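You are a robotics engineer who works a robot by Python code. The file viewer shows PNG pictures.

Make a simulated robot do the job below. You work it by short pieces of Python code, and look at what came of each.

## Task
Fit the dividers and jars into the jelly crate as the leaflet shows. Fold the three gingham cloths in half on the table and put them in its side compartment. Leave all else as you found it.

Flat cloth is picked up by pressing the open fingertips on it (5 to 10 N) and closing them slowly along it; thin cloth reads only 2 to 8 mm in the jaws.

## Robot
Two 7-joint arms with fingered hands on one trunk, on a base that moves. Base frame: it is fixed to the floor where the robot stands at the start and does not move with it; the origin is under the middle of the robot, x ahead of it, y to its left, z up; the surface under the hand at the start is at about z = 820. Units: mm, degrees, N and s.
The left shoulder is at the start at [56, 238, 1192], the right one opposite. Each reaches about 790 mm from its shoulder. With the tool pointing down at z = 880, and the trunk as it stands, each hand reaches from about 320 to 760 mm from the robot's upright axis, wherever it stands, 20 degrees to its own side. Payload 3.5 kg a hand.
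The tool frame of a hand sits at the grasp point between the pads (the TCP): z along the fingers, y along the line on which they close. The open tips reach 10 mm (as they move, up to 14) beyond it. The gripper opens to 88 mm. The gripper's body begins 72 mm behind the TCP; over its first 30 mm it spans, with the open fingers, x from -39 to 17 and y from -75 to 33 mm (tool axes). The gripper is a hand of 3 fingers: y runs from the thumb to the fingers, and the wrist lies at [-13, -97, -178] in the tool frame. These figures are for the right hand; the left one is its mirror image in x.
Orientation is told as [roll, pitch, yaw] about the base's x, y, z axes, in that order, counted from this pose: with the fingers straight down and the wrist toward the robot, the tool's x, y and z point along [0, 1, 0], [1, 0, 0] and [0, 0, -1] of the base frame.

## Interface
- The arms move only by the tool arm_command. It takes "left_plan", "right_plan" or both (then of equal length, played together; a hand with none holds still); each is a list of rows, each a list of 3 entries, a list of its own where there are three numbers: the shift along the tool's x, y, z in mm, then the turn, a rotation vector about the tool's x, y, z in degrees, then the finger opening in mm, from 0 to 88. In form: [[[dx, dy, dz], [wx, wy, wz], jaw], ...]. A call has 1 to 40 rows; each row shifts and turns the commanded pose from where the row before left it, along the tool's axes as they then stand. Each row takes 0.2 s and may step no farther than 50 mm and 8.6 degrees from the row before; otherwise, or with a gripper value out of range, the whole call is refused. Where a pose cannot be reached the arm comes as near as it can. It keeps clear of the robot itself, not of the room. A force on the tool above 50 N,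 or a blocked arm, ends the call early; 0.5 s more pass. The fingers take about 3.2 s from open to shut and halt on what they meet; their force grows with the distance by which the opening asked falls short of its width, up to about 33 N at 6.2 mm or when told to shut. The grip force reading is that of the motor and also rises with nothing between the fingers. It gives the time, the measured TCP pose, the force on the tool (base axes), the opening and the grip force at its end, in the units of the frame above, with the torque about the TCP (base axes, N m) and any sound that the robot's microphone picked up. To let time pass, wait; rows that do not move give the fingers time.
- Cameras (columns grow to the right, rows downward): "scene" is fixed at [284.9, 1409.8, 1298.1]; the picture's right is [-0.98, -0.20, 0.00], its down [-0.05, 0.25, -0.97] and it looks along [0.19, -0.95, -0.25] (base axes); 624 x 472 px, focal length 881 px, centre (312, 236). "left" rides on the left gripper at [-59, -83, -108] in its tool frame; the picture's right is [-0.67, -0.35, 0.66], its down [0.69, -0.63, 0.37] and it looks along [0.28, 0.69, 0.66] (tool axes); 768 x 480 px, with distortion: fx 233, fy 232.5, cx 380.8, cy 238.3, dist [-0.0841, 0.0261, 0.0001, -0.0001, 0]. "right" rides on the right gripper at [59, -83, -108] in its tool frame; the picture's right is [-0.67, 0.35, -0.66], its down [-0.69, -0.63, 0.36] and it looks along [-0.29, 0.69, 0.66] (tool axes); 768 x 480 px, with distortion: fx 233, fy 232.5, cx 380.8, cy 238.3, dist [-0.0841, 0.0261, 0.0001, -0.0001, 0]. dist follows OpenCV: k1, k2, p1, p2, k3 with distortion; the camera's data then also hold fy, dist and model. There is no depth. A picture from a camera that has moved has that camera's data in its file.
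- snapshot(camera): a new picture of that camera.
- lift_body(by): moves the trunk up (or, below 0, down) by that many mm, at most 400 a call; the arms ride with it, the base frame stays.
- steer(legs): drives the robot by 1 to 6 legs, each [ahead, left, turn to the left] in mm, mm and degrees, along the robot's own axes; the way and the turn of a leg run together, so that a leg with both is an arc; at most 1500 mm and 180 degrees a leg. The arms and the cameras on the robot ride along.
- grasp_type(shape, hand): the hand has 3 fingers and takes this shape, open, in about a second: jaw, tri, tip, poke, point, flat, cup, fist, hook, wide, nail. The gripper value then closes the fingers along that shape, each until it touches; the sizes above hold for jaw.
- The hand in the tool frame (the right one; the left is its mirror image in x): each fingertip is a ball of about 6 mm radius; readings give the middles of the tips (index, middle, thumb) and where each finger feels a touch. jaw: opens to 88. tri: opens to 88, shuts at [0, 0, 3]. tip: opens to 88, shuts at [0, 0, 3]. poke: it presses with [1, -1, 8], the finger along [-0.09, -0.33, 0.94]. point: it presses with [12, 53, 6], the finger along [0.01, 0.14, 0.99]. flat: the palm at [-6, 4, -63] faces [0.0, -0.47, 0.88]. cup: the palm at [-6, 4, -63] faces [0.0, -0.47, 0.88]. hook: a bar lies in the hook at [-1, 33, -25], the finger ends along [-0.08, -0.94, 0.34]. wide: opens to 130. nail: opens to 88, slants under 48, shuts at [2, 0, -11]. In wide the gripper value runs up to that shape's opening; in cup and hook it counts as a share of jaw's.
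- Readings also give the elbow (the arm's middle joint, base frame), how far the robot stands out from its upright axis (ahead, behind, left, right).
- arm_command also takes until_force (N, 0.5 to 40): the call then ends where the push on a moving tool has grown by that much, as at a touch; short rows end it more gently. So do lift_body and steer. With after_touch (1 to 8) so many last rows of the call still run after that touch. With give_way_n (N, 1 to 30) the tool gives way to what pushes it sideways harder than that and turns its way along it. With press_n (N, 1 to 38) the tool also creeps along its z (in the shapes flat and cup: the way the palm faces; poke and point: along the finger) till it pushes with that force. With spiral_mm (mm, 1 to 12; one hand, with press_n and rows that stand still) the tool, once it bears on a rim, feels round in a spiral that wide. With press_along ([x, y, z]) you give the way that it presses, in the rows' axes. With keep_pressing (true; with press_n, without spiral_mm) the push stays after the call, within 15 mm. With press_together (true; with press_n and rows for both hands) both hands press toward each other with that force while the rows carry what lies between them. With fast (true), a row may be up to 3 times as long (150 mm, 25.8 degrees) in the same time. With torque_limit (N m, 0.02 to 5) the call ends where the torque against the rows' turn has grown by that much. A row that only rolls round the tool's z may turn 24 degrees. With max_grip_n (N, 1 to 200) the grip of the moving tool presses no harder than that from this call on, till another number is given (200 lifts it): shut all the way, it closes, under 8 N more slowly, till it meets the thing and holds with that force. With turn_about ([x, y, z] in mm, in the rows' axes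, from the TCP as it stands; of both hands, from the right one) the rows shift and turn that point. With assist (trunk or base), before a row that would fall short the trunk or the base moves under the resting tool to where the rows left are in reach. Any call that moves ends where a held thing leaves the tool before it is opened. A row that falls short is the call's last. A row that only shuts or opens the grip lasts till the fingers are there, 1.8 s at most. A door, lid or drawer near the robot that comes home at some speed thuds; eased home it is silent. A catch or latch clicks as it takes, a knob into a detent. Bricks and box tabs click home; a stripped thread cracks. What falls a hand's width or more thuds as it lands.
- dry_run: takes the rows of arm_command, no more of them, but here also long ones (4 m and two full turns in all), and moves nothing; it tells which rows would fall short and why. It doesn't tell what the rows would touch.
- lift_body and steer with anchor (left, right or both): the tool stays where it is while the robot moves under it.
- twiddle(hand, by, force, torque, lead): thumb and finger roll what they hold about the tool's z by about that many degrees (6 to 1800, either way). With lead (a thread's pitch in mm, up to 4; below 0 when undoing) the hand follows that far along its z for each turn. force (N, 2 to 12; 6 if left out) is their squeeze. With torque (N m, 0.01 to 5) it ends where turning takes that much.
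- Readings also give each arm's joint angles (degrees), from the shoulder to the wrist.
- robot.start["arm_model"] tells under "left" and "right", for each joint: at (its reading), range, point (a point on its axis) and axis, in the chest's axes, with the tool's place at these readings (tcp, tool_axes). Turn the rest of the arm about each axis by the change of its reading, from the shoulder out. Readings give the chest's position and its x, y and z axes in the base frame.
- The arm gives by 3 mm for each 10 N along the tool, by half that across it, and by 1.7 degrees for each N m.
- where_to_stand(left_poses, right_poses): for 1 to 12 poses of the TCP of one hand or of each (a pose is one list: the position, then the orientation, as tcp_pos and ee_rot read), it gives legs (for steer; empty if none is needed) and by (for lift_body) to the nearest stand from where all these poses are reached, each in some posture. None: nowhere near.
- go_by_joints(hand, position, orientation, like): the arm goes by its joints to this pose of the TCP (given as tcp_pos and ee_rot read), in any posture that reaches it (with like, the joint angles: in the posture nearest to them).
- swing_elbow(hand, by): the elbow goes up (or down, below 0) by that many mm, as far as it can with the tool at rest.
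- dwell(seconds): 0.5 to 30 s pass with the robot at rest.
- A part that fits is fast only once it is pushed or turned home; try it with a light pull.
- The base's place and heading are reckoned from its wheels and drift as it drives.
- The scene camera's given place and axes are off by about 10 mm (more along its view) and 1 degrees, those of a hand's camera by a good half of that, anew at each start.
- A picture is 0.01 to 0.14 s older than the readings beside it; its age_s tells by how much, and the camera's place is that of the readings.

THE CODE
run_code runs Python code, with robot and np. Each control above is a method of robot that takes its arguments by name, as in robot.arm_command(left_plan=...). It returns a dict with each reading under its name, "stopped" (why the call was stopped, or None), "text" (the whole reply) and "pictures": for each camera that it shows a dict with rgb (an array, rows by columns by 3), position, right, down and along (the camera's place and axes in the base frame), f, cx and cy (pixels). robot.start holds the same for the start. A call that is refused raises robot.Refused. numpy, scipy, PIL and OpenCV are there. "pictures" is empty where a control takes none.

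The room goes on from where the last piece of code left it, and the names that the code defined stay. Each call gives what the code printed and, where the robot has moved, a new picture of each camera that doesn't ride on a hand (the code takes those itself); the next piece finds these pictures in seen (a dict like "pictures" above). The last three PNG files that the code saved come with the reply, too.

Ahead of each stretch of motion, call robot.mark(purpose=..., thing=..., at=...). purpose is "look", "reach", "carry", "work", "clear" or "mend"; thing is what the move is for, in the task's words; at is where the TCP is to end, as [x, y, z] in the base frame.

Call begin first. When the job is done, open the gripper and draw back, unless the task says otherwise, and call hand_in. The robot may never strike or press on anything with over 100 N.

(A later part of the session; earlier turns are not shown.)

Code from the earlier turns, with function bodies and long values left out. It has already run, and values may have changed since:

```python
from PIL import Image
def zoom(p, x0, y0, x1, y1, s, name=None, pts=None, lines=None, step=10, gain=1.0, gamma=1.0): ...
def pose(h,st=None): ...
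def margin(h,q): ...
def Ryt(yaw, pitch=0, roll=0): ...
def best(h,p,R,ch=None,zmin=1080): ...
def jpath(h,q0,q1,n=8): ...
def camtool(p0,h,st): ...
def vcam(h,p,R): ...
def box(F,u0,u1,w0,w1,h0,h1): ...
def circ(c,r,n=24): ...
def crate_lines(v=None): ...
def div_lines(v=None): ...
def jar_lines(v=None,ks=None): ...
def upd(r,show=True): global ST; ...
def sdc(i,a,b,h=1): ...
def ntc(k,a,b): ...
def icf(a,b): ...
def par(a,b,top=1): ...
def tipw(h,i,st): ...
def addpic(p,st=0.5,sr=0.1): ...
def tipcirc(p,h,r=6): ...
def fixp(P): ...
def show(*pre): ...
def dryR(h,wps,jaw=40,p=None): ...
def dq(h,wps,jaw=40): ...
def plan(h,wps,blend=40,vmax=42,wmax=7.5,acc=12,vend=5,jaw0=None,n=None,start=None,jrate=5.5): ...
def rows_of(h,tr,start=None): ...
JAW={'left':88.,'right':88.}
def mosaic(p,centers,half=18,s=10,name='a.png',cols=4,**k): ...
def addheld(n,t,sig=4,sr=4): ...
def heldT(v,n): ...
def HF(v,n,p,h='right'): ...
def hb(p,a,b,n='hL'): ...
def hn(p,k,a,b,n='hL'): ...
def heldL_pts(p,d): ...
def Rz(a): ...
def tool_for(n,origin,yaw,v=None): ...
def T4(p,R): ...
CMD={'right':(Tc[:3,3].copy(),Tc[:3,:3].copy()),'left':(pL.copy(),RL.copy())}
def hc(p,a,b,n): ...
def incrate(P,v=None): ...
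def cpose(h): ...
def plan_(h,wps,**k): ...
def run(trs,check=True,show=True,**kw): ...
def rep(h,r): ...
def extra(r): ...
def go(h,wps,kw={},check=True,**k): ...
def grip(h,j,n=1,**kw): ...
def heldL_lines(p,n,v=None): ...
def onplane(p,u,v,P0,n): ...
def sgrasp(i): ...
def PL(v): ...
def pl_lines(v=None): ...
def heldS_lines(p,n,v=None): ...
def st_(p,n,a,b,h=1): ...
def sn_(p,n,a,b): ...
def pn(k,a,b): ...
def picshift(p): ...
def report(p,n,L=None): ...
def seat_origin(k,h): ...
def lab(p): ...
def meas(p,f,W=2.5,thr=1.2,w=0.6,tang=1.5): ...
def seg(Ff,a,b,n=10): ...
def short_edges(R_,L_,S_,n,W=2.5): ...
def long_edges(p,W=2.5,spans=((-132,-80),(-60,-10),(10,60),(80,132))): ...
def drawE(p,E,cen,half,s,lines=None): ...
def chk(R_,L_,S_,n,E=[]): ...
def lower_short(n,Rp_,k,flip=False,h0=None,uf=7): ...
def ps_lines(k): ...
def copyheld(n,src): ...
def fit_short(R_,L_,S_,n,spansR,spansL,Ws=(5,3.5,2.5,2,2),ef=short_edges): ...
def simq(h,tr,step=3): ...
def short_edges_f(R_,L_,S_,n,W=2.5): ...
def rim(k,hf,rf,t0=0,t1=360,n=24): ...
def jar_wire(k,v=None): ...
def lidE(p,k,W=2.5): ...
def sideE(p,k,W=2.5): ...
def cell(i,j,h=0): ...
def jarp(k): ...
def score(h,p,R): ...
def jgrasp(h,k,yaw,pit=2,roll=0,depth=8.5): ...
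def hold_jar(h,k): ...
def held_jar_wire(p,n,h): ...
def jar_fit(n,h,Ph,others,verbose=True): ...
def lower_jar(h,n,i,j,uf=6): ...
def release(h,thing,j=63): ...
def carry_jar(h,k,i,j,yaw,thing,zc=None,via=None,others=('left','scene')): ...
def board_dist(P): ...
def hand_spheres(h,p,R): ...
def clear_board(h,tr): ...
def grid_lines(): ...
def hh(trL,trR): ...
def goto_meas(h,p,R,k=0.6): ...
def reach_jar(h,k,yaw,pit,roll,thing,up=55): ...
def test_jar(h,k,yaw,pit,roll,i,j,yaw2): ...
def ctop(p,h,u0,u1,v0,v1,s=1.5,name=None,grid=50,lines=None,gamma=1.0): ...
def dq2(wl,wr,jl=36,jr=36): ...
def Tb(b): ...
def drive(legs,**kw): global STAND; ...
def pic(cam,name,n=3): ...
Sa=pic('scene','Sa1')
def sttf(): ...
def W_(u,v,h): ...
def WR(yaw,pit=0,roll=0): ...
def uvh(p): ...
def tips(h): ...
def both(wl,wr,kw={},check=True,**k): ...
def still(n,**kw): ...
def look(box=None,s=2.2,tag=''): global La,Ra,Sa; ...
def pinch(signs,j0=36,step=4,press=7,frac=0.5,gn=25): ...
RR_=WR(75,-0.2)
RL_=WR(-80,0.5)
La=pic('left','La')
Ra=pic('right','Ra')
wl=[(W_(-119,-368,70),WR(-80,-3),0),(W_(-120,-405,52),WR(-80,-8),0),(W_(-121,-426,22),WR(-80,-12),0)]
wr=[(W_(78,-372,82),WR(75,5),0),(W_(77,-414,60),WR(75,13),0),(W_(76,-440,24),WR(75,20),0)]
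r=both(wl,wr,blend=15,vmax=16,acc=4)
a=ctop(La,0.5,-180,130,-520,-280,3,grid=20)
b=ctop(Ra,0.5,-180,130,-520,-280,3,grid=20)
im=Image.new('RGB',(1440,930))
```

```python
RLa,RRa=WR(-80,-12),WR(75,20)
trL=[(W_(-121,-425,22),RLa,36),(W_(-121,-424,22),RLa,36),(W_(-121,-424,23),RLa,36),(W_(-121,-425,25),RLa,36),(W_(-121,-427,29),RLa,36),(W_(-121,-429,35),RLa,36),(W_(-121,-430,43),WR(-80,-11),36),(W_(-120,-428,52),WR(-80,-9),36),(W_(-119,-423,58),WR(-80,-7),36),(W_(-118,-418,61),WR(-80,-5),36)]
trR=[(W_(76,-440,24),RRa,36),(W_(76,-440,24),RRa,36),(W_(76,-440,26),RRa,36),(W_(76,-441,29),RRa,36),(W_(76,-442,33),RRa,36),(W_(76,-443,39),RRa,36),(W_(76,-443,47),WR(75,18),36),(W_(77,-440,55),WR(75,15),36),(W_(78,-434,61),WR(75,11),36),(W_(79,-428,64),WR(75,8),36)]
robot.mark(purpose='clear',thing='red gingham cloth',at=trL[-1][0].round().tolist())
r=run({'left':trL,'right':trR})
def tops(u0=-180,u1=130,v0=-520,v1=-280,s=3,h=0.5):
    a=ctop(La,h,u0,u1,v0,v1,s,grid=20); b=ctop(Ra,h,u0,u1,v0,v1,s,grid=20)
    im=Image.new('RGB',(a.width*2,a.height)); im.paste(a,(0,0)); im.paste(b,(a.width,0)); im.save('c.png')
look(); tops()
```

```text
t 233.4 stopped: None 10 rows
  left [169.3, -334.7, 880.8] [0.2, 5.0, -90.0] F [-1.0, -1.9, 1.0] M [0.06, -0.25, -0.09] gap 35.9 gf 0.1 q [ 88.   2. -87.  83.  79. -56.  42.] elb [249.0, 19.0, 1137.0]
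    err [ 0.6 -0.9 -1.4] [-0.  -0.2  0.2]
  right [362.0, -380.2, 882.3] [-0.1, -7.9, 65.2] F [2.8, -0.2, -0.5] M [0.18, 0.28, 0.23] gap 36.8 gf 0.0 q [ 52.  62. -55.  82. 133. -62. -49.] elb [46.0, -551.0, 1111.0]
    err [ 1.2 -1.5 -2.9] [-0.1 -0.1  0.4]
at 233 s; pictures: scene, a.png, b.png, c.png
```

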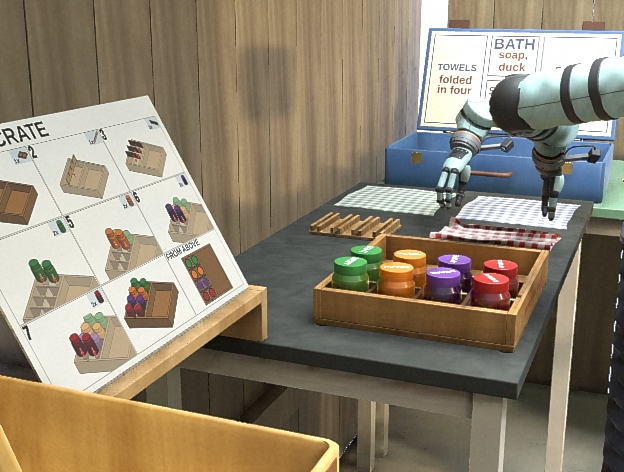

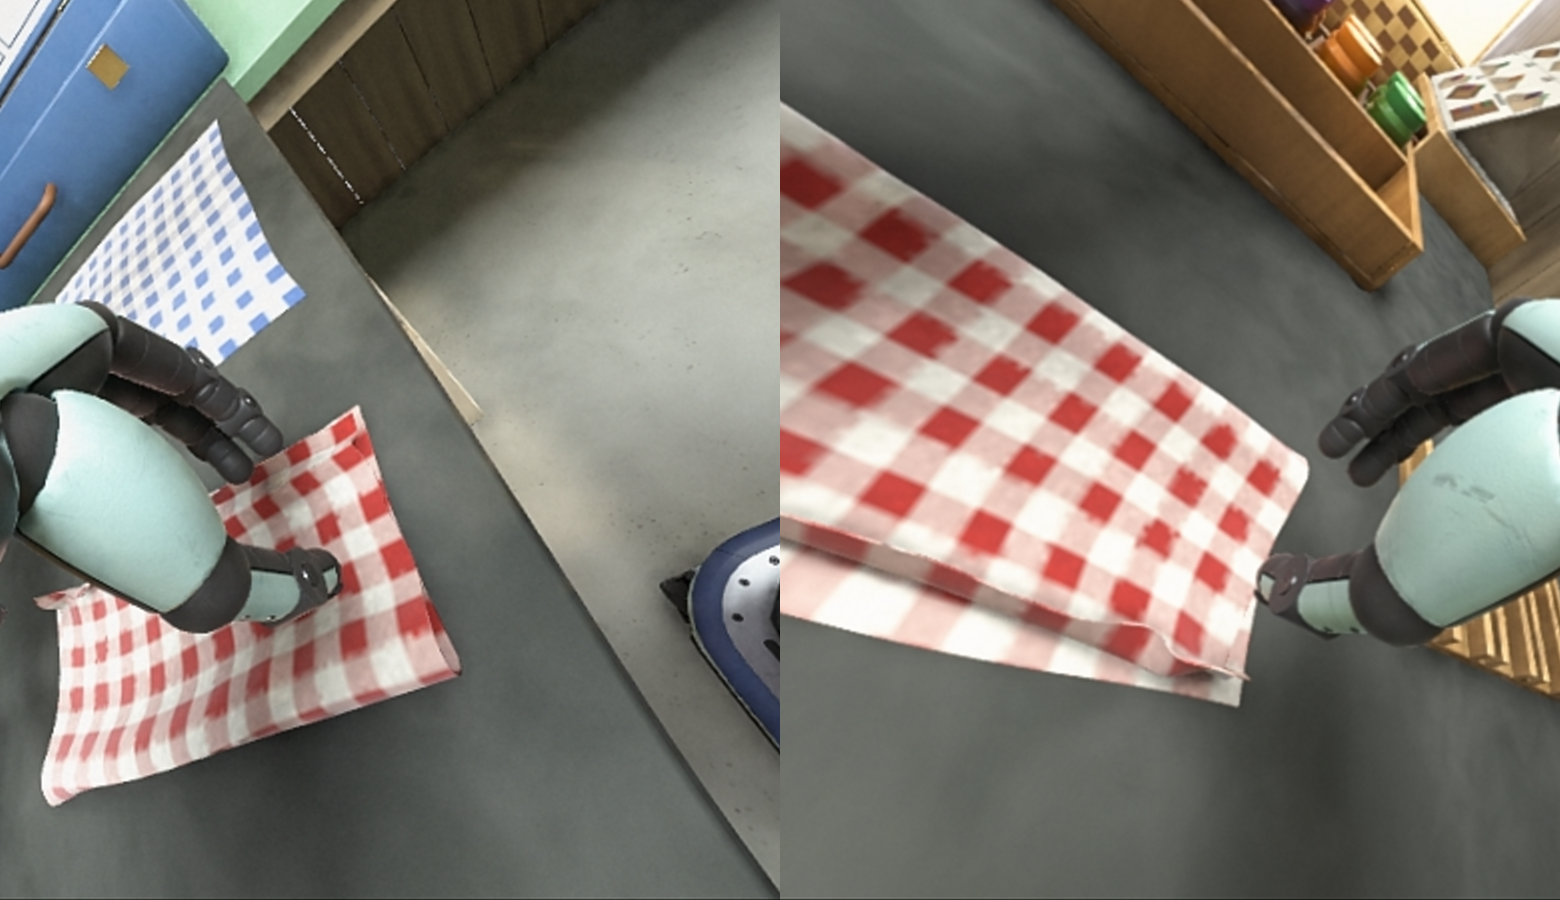

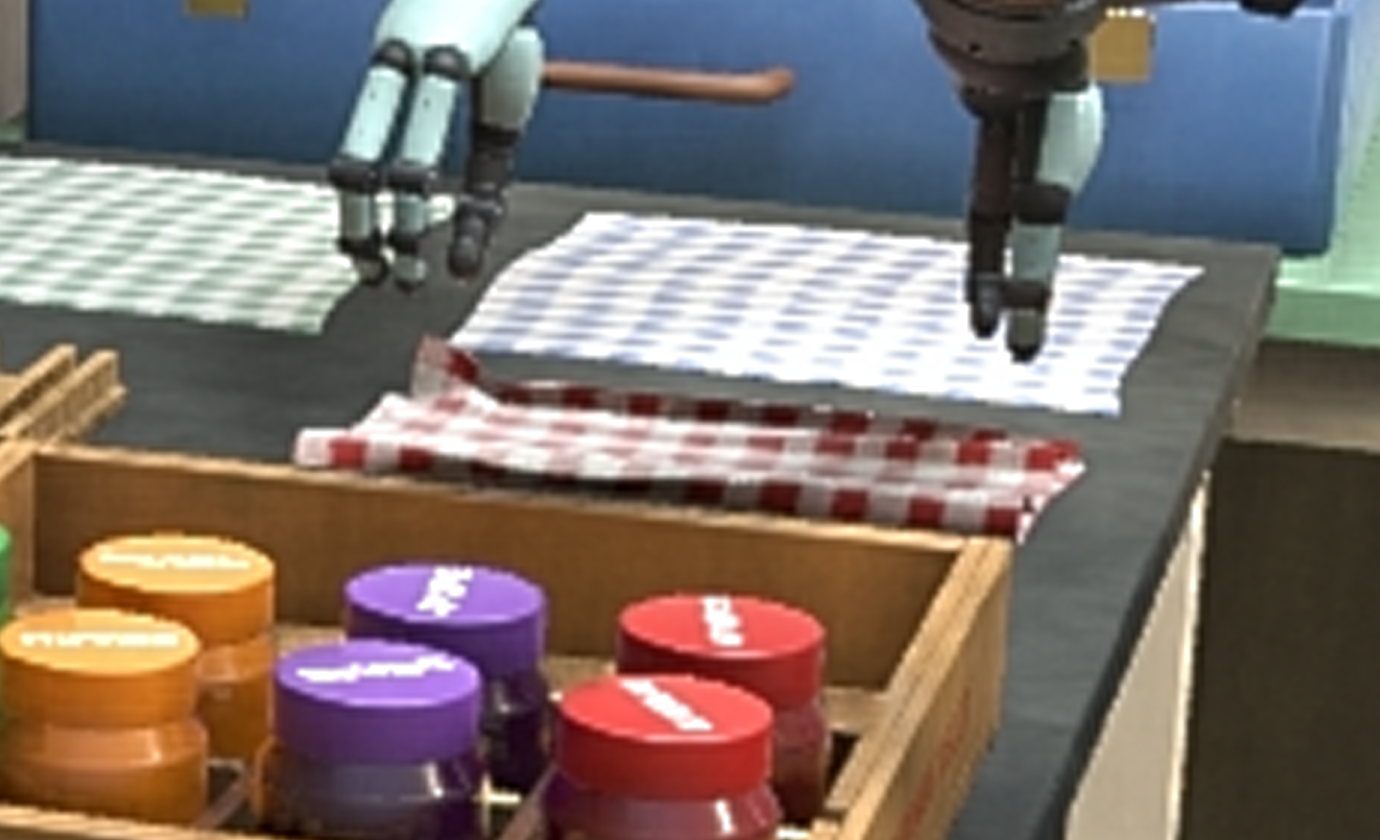

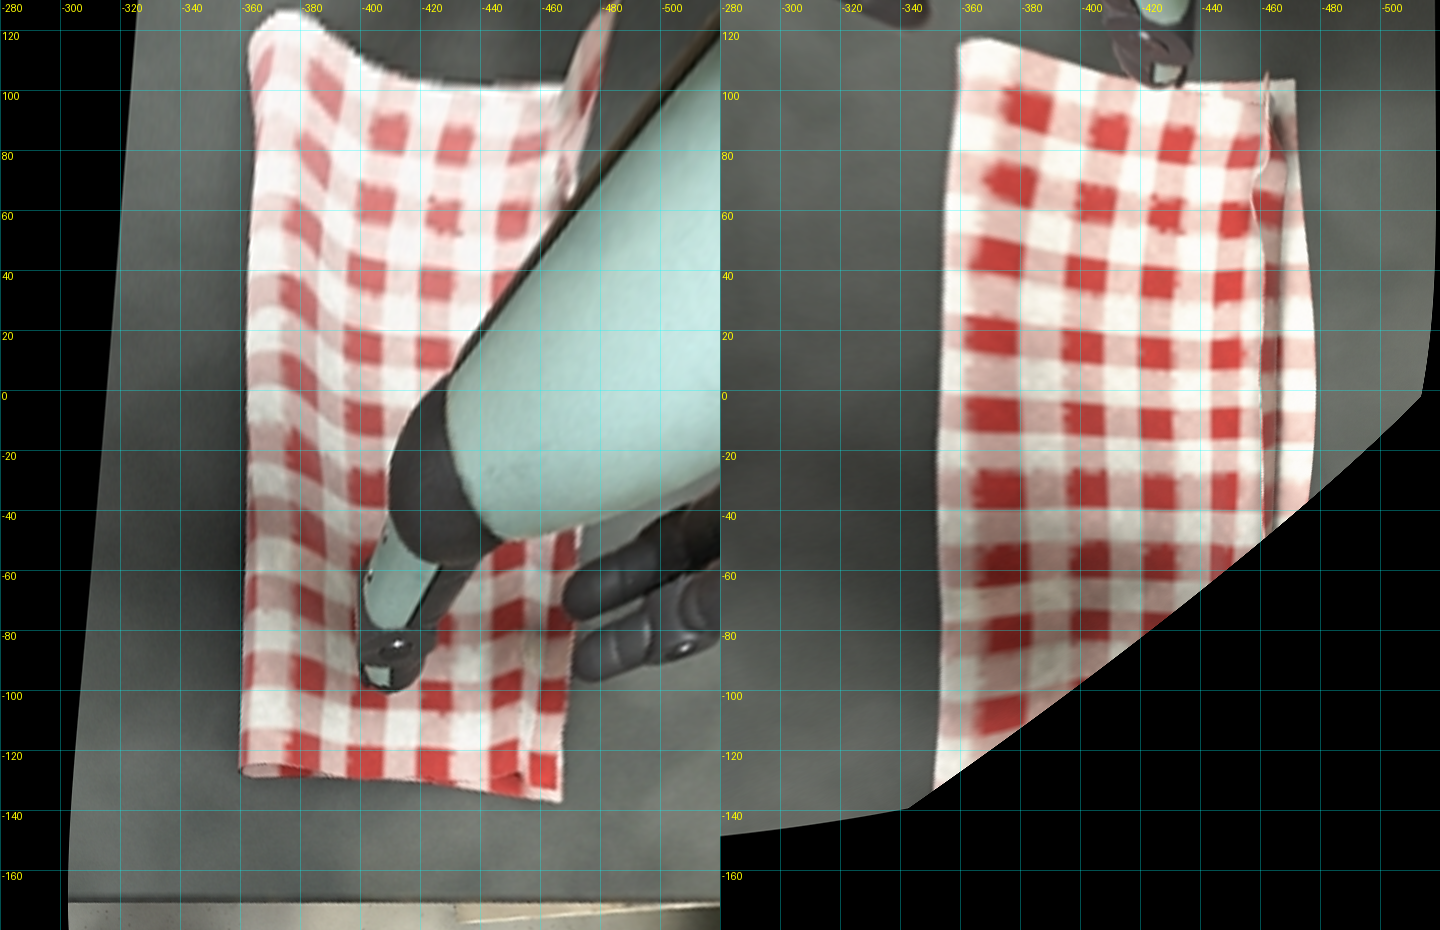

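```python
RL_=WR(-80,2.5); RR_=WR(75,-2)
wl=[(W_(-110,-378,48),RL_,28),(W_(-108.8,-372.5,28),RL_,28),(W_(-108.8,-372.5,13),RL_,28)]
wr=[(W_(86,-378,50),RR_,28),(W_(87.5,-372,30),RR_,28),(W_(87.5,-372,14),RR_,28)]
robot.mark(purpose='reach',thing='folded red gingham cloth',at=wl[-1][0].round().tolist())
r=both(wl,wr,blend=15,vmax=22,acc=6)
for h in ('left','right'): print(tips(h).round(1),r[h+'_fingertips'])
look(); tops()
```

```text
t 235.0 stopped: None 6 rows
  left [186.4, -290.9, 832.1] [-0.1, -2.3, -90.1] F [-0.8, 0.2, 3.0] M [0.14, -0.07, 0.26] gap 26.9 gf 0.1 q [ 76.  11. -90.  91.  61. -46.  42.] elb [260.0, 83.0, 1088.0]
    err [ 0.5 -0.2 -2.1] [0.2 0.1 0.1]
  right [380.0, -325.8, 832.1] [0.0, 2.2, 65.2] F [1.8, -0.6, 1.6] M [0.05, 0.25, 0.19] gap 27.1 gf 0.2 q [ 60.  51. -67.  78. 118. -57. -36.] elb [95.0, -512.1, 1100.0]
    err [ 0.9 -0.7 -3.1] [-0.2  0.1  0.4]
  uvh [-108.4 -372.5   11. ] [  88.4 -372.5   11. ]
[[-109.9 -391.8    8.4]
 [ -95.2 -390.5    7.7]
 [-111.3 -352.6    8.5]] [[-4.9, 18.6, 3.3], [9.8, 19.9, 4.0], [0.6, -20.2, 1.7]]
[[  88.4 -352.1    6.2]
 [ 101.9 -355.6    7.2]
 [  82.7 -392.     9.7]] [[5.1, 19.9, 4.0], [-8.8, 19.9, 3.0], [0.6, -20.3, 2.0]]
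at 235 s; pictures: scene, a.png, b.png, c.png
```

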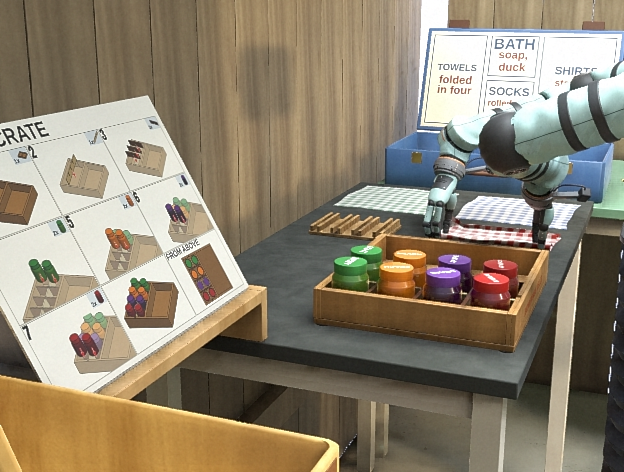

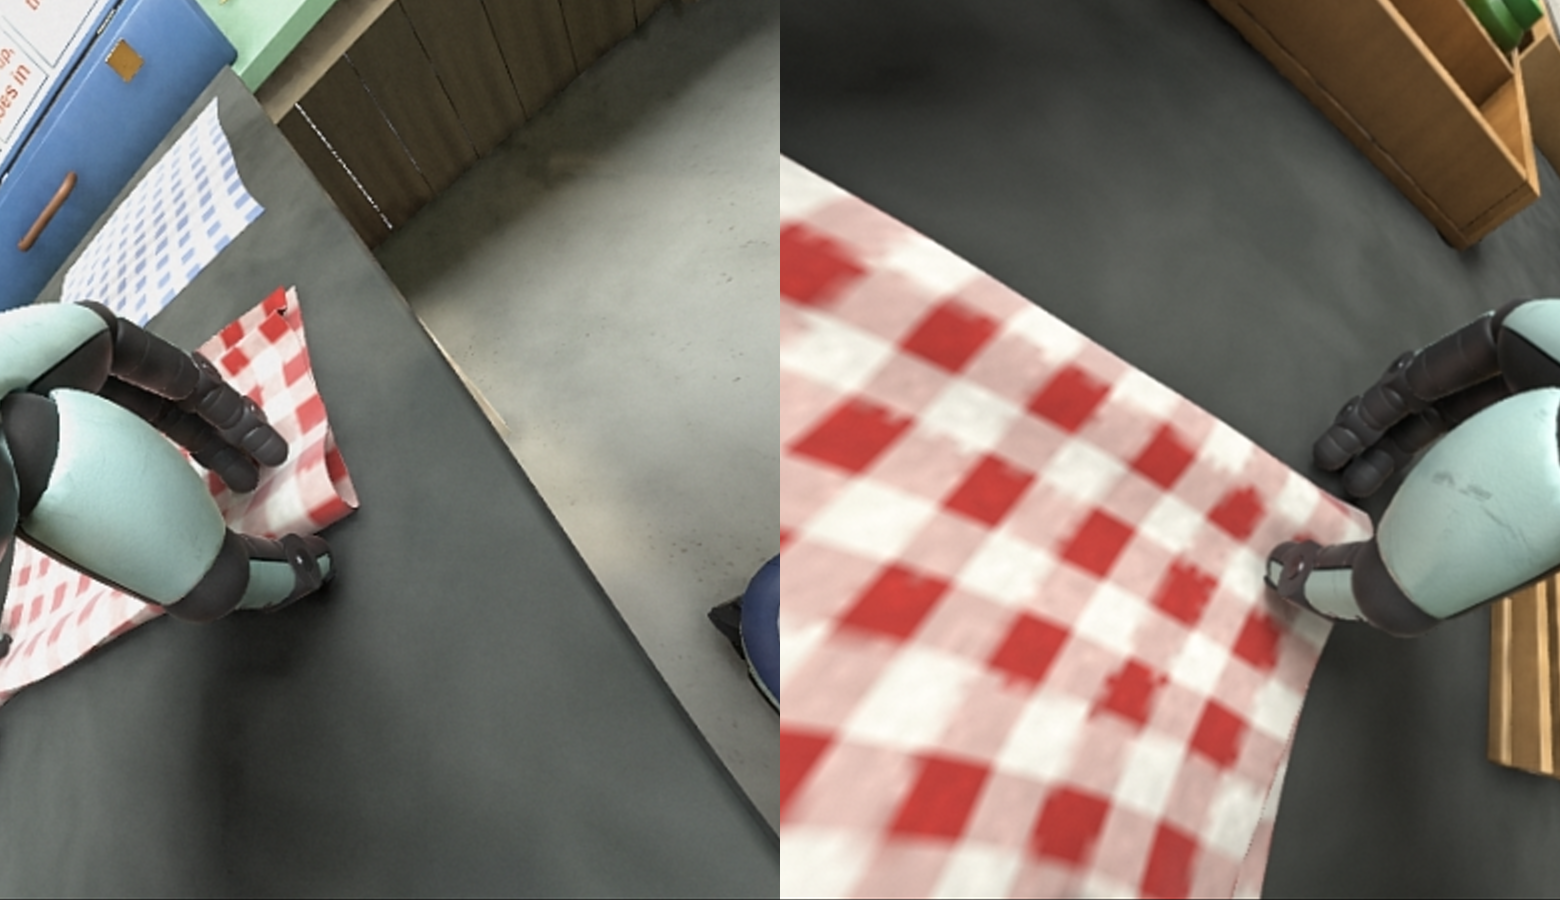

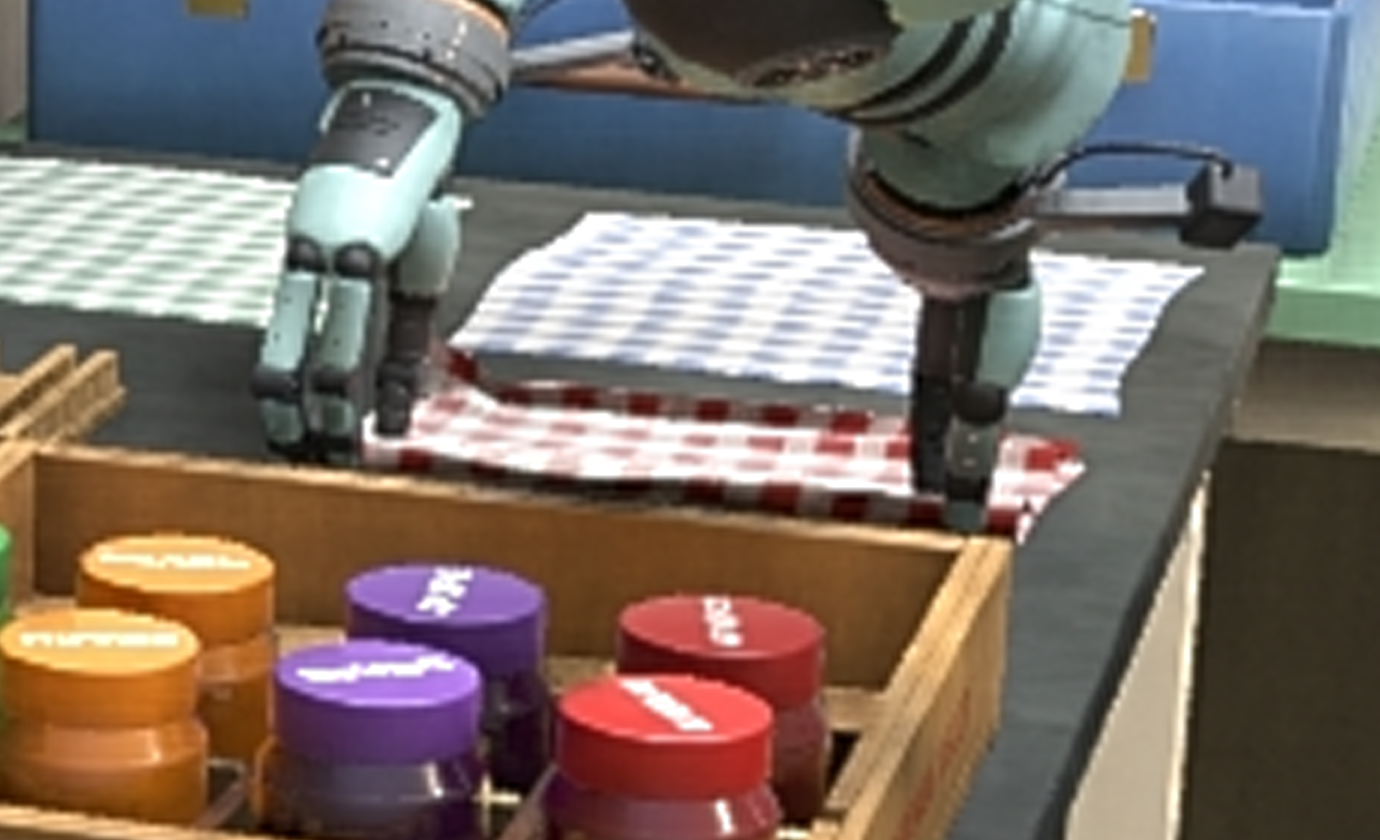

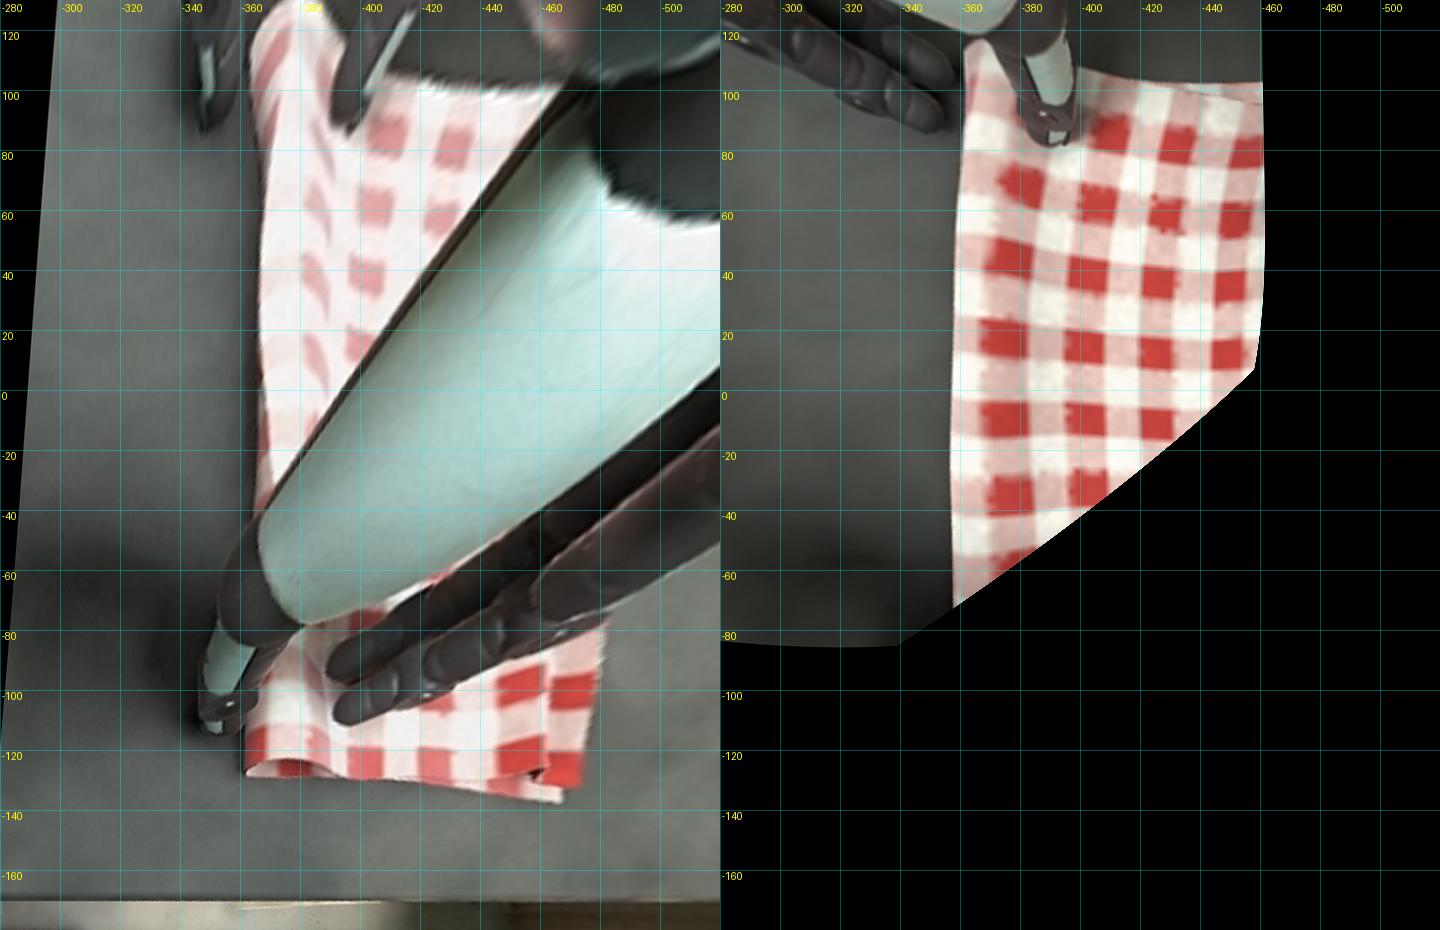

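```python
def shut(j0,press=7,gn=15,hands=('left','right'),npre=3,ncl=2):
    pl={h+'_plan':[[[0,0,0],[0,0,0],JAW[h]]]*npre+[[[0,0,0],[0,0,0],0]]*ncl for h in hands}
    r=upd(robot.arm_command(**pl,press_n=press,max_grip_n=gn),False); print(r['time'],r['stopped'])
    for h in hands:
        JAW[h]=0; CMD[h]=pose(h); rep(h,r); print('   ',uvh(pose(h)[0]),r[h+'_fingertips'],r.get(h+'_touch'))
    extra(r); return r
def close_up():
    a=zoom(La,300,200,460,380,5,step=0); b=zoom(Ra,270,220,430,400,5,step=0,gamma=0.8)
    im=Image.new('RGB',(1600,900)); im.paste(a,(0,0)); im.paste(b,(800,0)); im.save('b.png')
r=shut(28,press=6)
look(); close_up(); tops()
```

```text
238.1 None
  left [186.0, -291.7, 830.6] [0.0, -2.4, -90.1] F [-1.6, -0.2, 6.8] M [-0.09, -0.36, 0.14] gap 0.0 gf 15.0 q [ 76.  11. -90.  91.  62. -46.  41.] elb [260.0, 82.0, 1087.0]
    [-108.6 -373.4    9.5] [[-5.6, -0.2, 2.7], [9.8, 0.9, 3.1], [1.7, -8.1, 2.8]] [None, None, [0.2, -12.3, 10.3]]
  right [379.8, -325.7, 831.5] [-0.1, 2.1, 65.2] F [1.1, 1.2, 5.1] M [0.02, 0.2, 0.09] gap 0.0 gf 14.5 q [ 59.  51. -66.  77. 118. -57. -36.] elb [95.0, -511.0, 1099.0]
    [  88.2 -372.4   10.4] [[5.6, 2.4, 3.4], [-6.7, 1.5, 5.4], [0.9, -5.2, 3.8]] [None, [-10.1, 1.2, 11.1], None]
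  > left_touch: [-, -, [0.2, -12.3, 10.3]]
  > right_touch: [-, [-10.1, 1.2, 11.1], -]
at 238 s; pictures: scene, a.png, b.png, c.png
```

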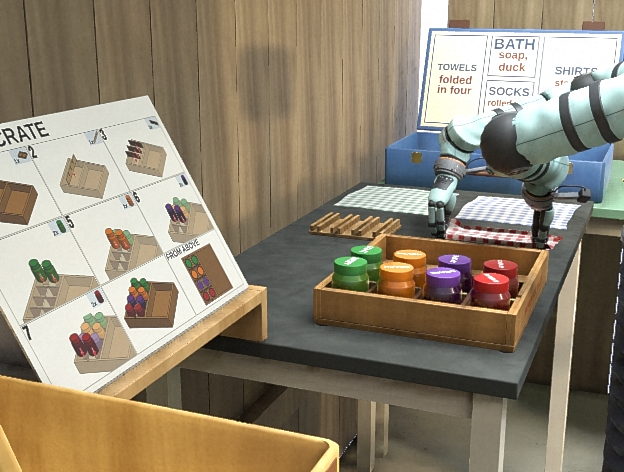

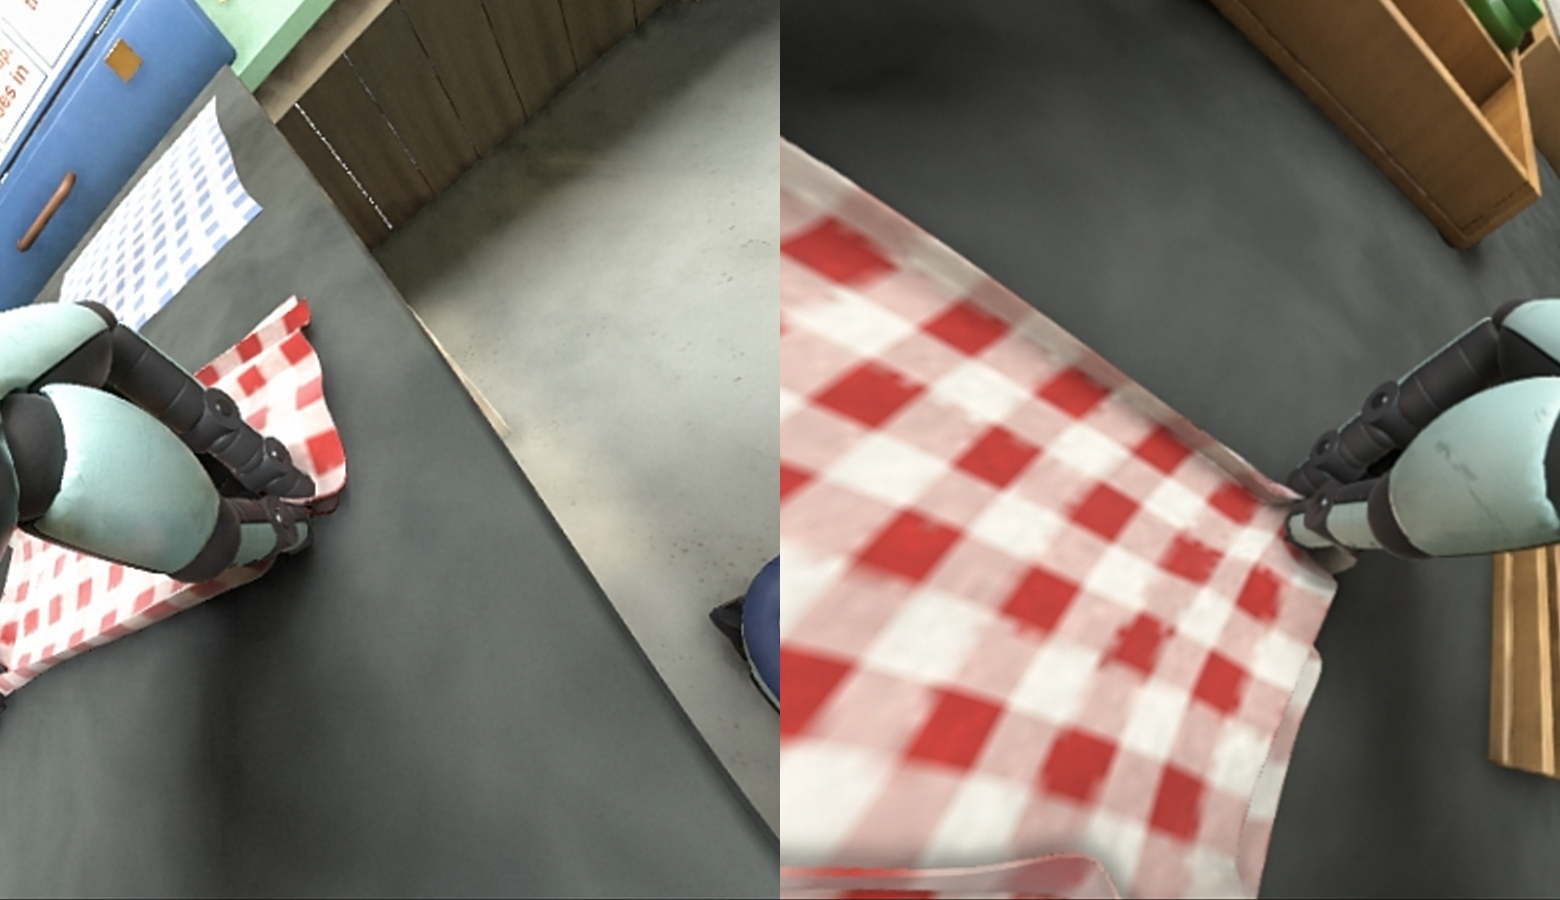

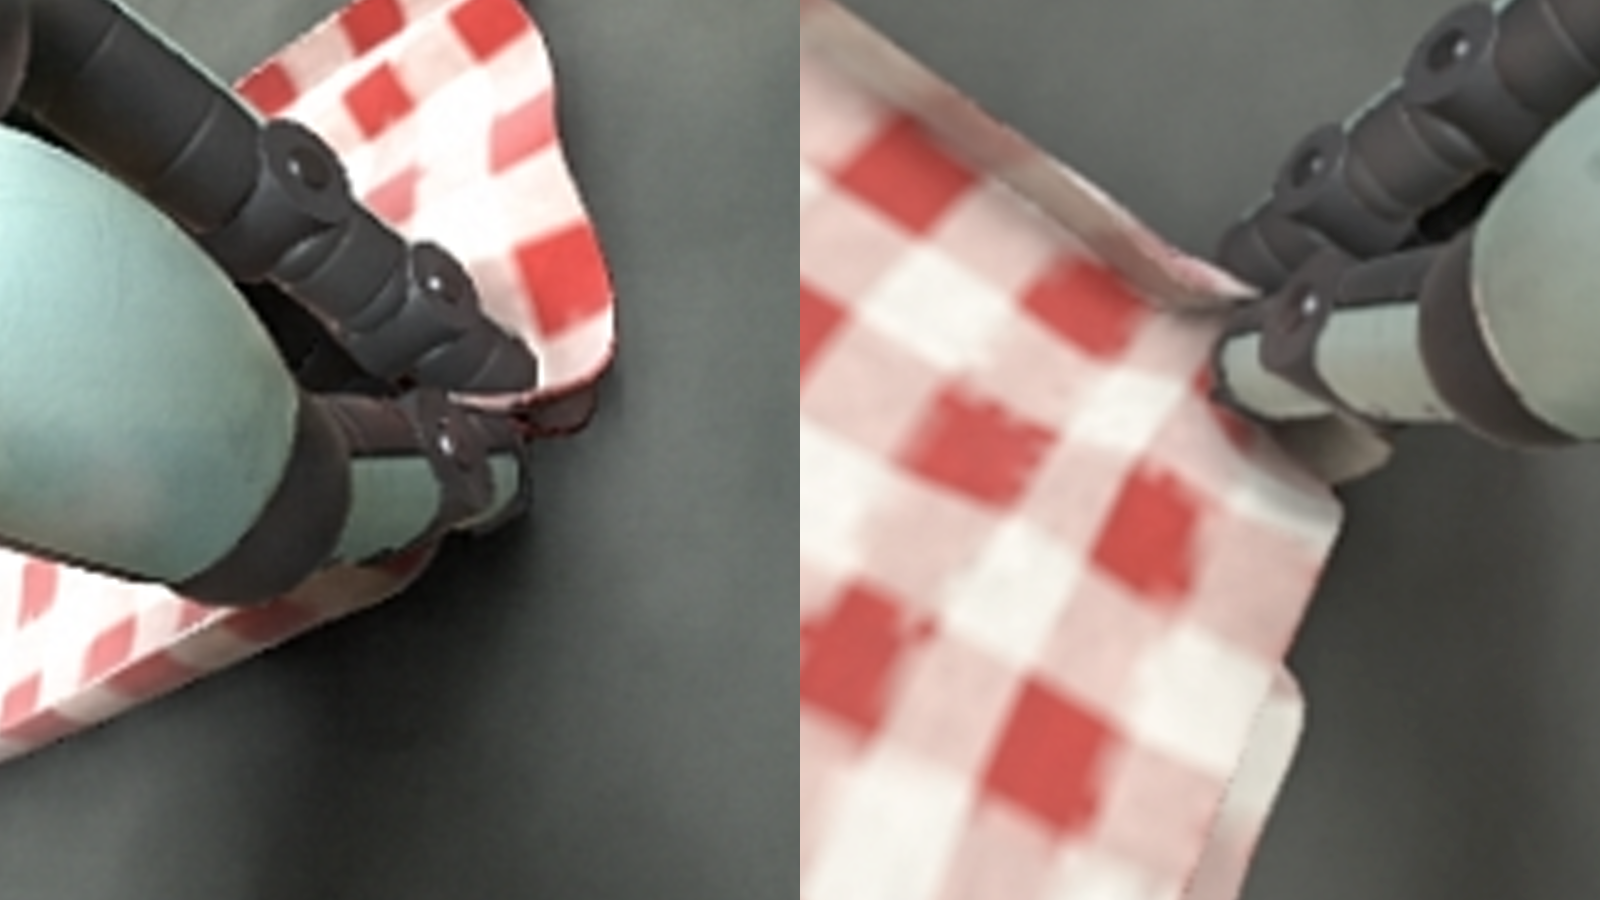

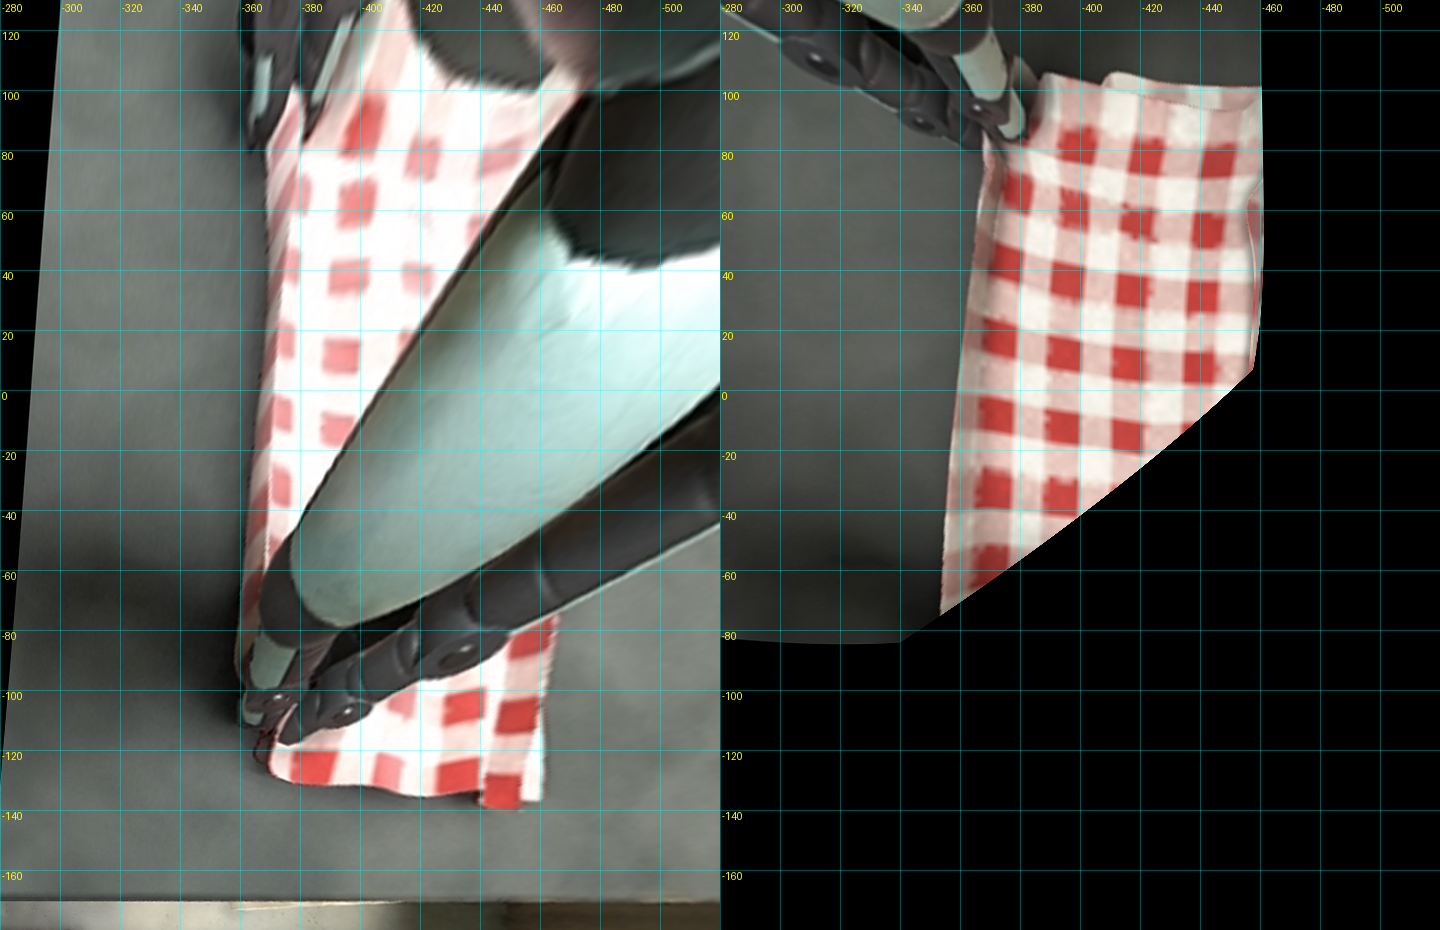

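```python
RL_=WR(-80,0); RR_=WR(75,0)
wl=[(W_(-108,-376,50),RL_,0),(W_(-106,-372,115),RL_,0),(W_(-103,-335,165),RL_,0)]
wr=[(W_(89,-375,52),RR_,0),(W_(91,-372,117),RR_,0),(W_(94,-335,167),RR_,0)]
robot.mark(purpose='carry',thing='folded red gingham cloth',at=wl[-1][0].round().tolist())
r=both(wl,wr,blend=25,vmax=24,acc=5)
for h in ('left','right'): print(r[h+'_fingertips'])
look(); zoom(Sa,380,120,610,280,6,'b.png',step=10)
```

```text
t 240.5 stopped: None 10 rows
  left [198.4, -253.9, 984.2] [0.1, -0.1, -90.2] F [2.9, 0.0, 1.0] M [-0.09, 0.02, -0.29] gap 0.0 gf 15.0 q [ 93.  25. -81. 109.  84. -58.  46.] elb [293.0, 117.0, 1202.0]
    err [ 0.2  0.9 -2. ] [-0.1 -0.1  0. ]
  right [392.5, -290.7, 985.0] [0.0, 0.2, 64.6] F [0.3, -0.4, -0.3] M [-0.05, 0.33, 0.11] gap 0.0 gf 14.9 q [ 74.  58. -65.  89. 125. -66. -18.] elb [109.0, -521.0, 1179.0]
    err [ 0.4 -0.9 -3.2] [-0.2  0.1 -0.2]
  uvh [-103.1 -334.   163.1] [  94.4 -335.7  163.9]
[[-5.6, -0.2, 2.7], [9.5, -0.1, 3.0], [1.7, -8.1, 2.8]]
[[5.6, 2.4, 3.4], [-6.7, 1.5, 5.4], [0.9, -5.2, 3.8]]
at 242 s; pictures: scene, a.png, b.png
```

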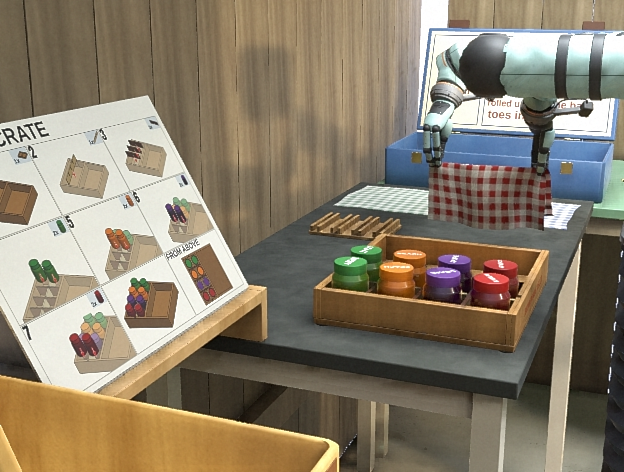

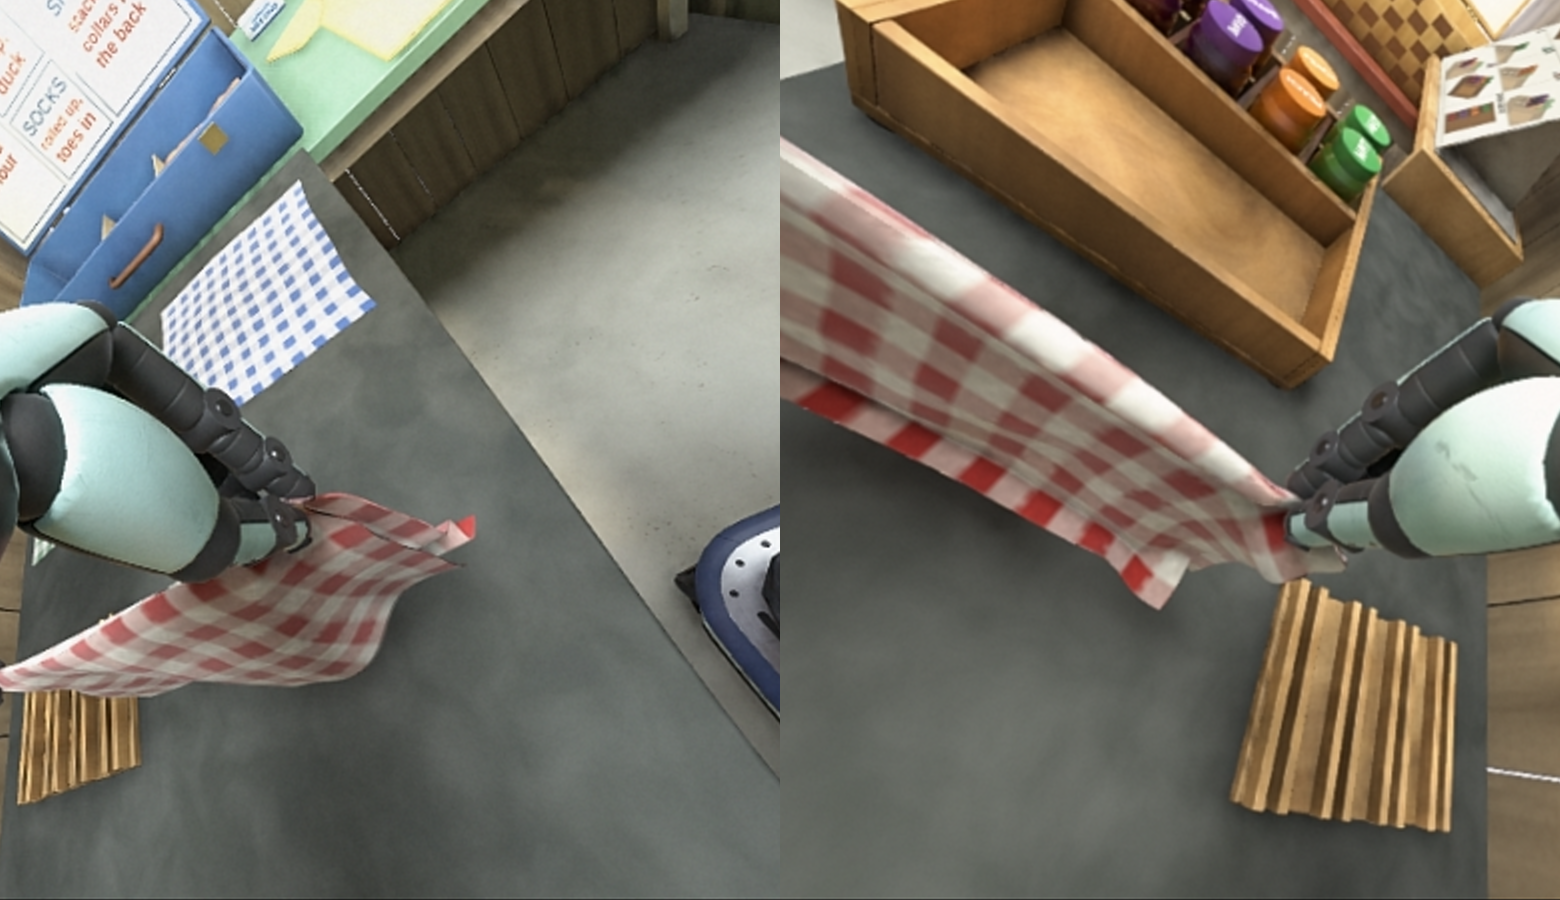

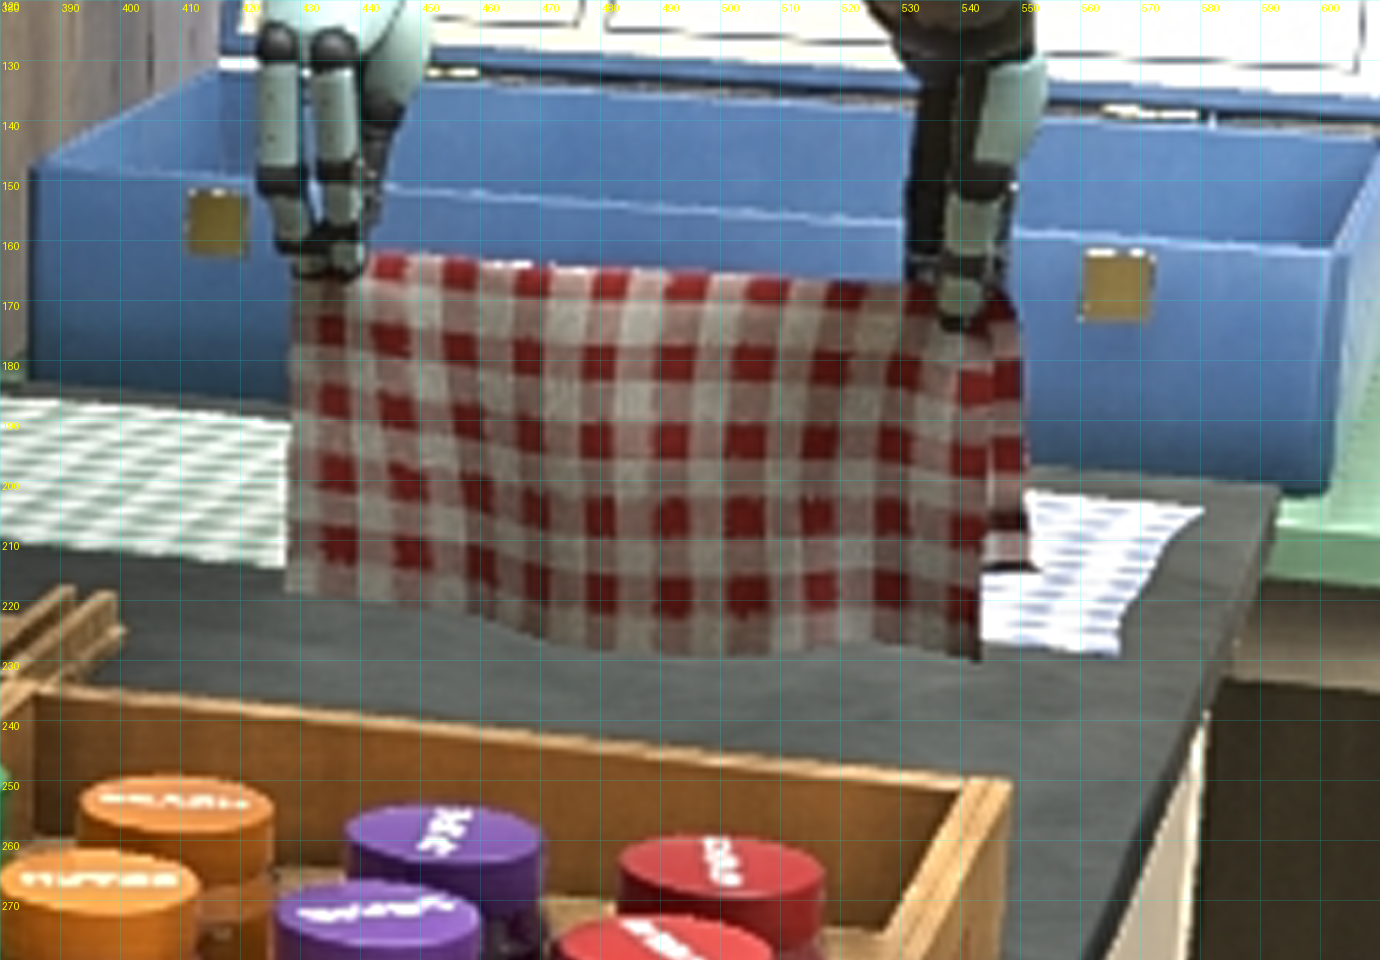

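```python
path=[(-205,152),(-120,118),(-60,76),(-41,48),(-38,25)]
wl=[(W_(-95.5,v,h),RL_,0) for v,h in path]; wr=[(W_(102,v,h+1),RR_,0) for v,h in path]
tl=plan_('left',wl,blend=25,vmax=24,acc=4); tr_=plan_('right',wr,blend=25,vmax=24,acc=4,n=len(tl))
print(len(tl),hh(tl,tr_))
for h,t in (('left',tl),('right',tr_)):
    print(h,[(uvh(c).round().tolist(),r_) for c,r_ in hand_spheres(h,t[-1][0],t[-1][1])])
print(dq2([(w[0],w[1]) for w in wl],[(w[0],w[1]) for w in wr],0,0))
```

```text
18 73.98269897922577
left [([-89.0, -77.0, 25.0], 15), ([-103.0, 1.0, 25.0], 12), ([-84.0, -76.0, 70.0], 22), ([-103.0, 6.0, 65.0], 18), ([-86.0, -36.0, 105.0], 32), ([-93.0, 8.0, 130.0], 40), ([-94.0, 28.0, 160.0], 48), ([-100.0, 60.0, 203.0], 55), ([-168.0, 34.0, 133.0], 25)]
right [([112.0, 1.0, 26.0], 15), ([92.0, -77.0, 26.0], 12), ([117.0, -1.0, 71.0], 22), ([90.0, -81.0, 66.0], 18), ([112.0, -41.0, 106.0], 32), ([101.0, -84.0, 131.0], 40), ([98.0, -104.0, 161.0], 48), ([89.0, -135.0, 204.0], 55), ([23.0, -103.0, 134.0], 25)]
every row is in reach
at 242 s; pictures: scene
```

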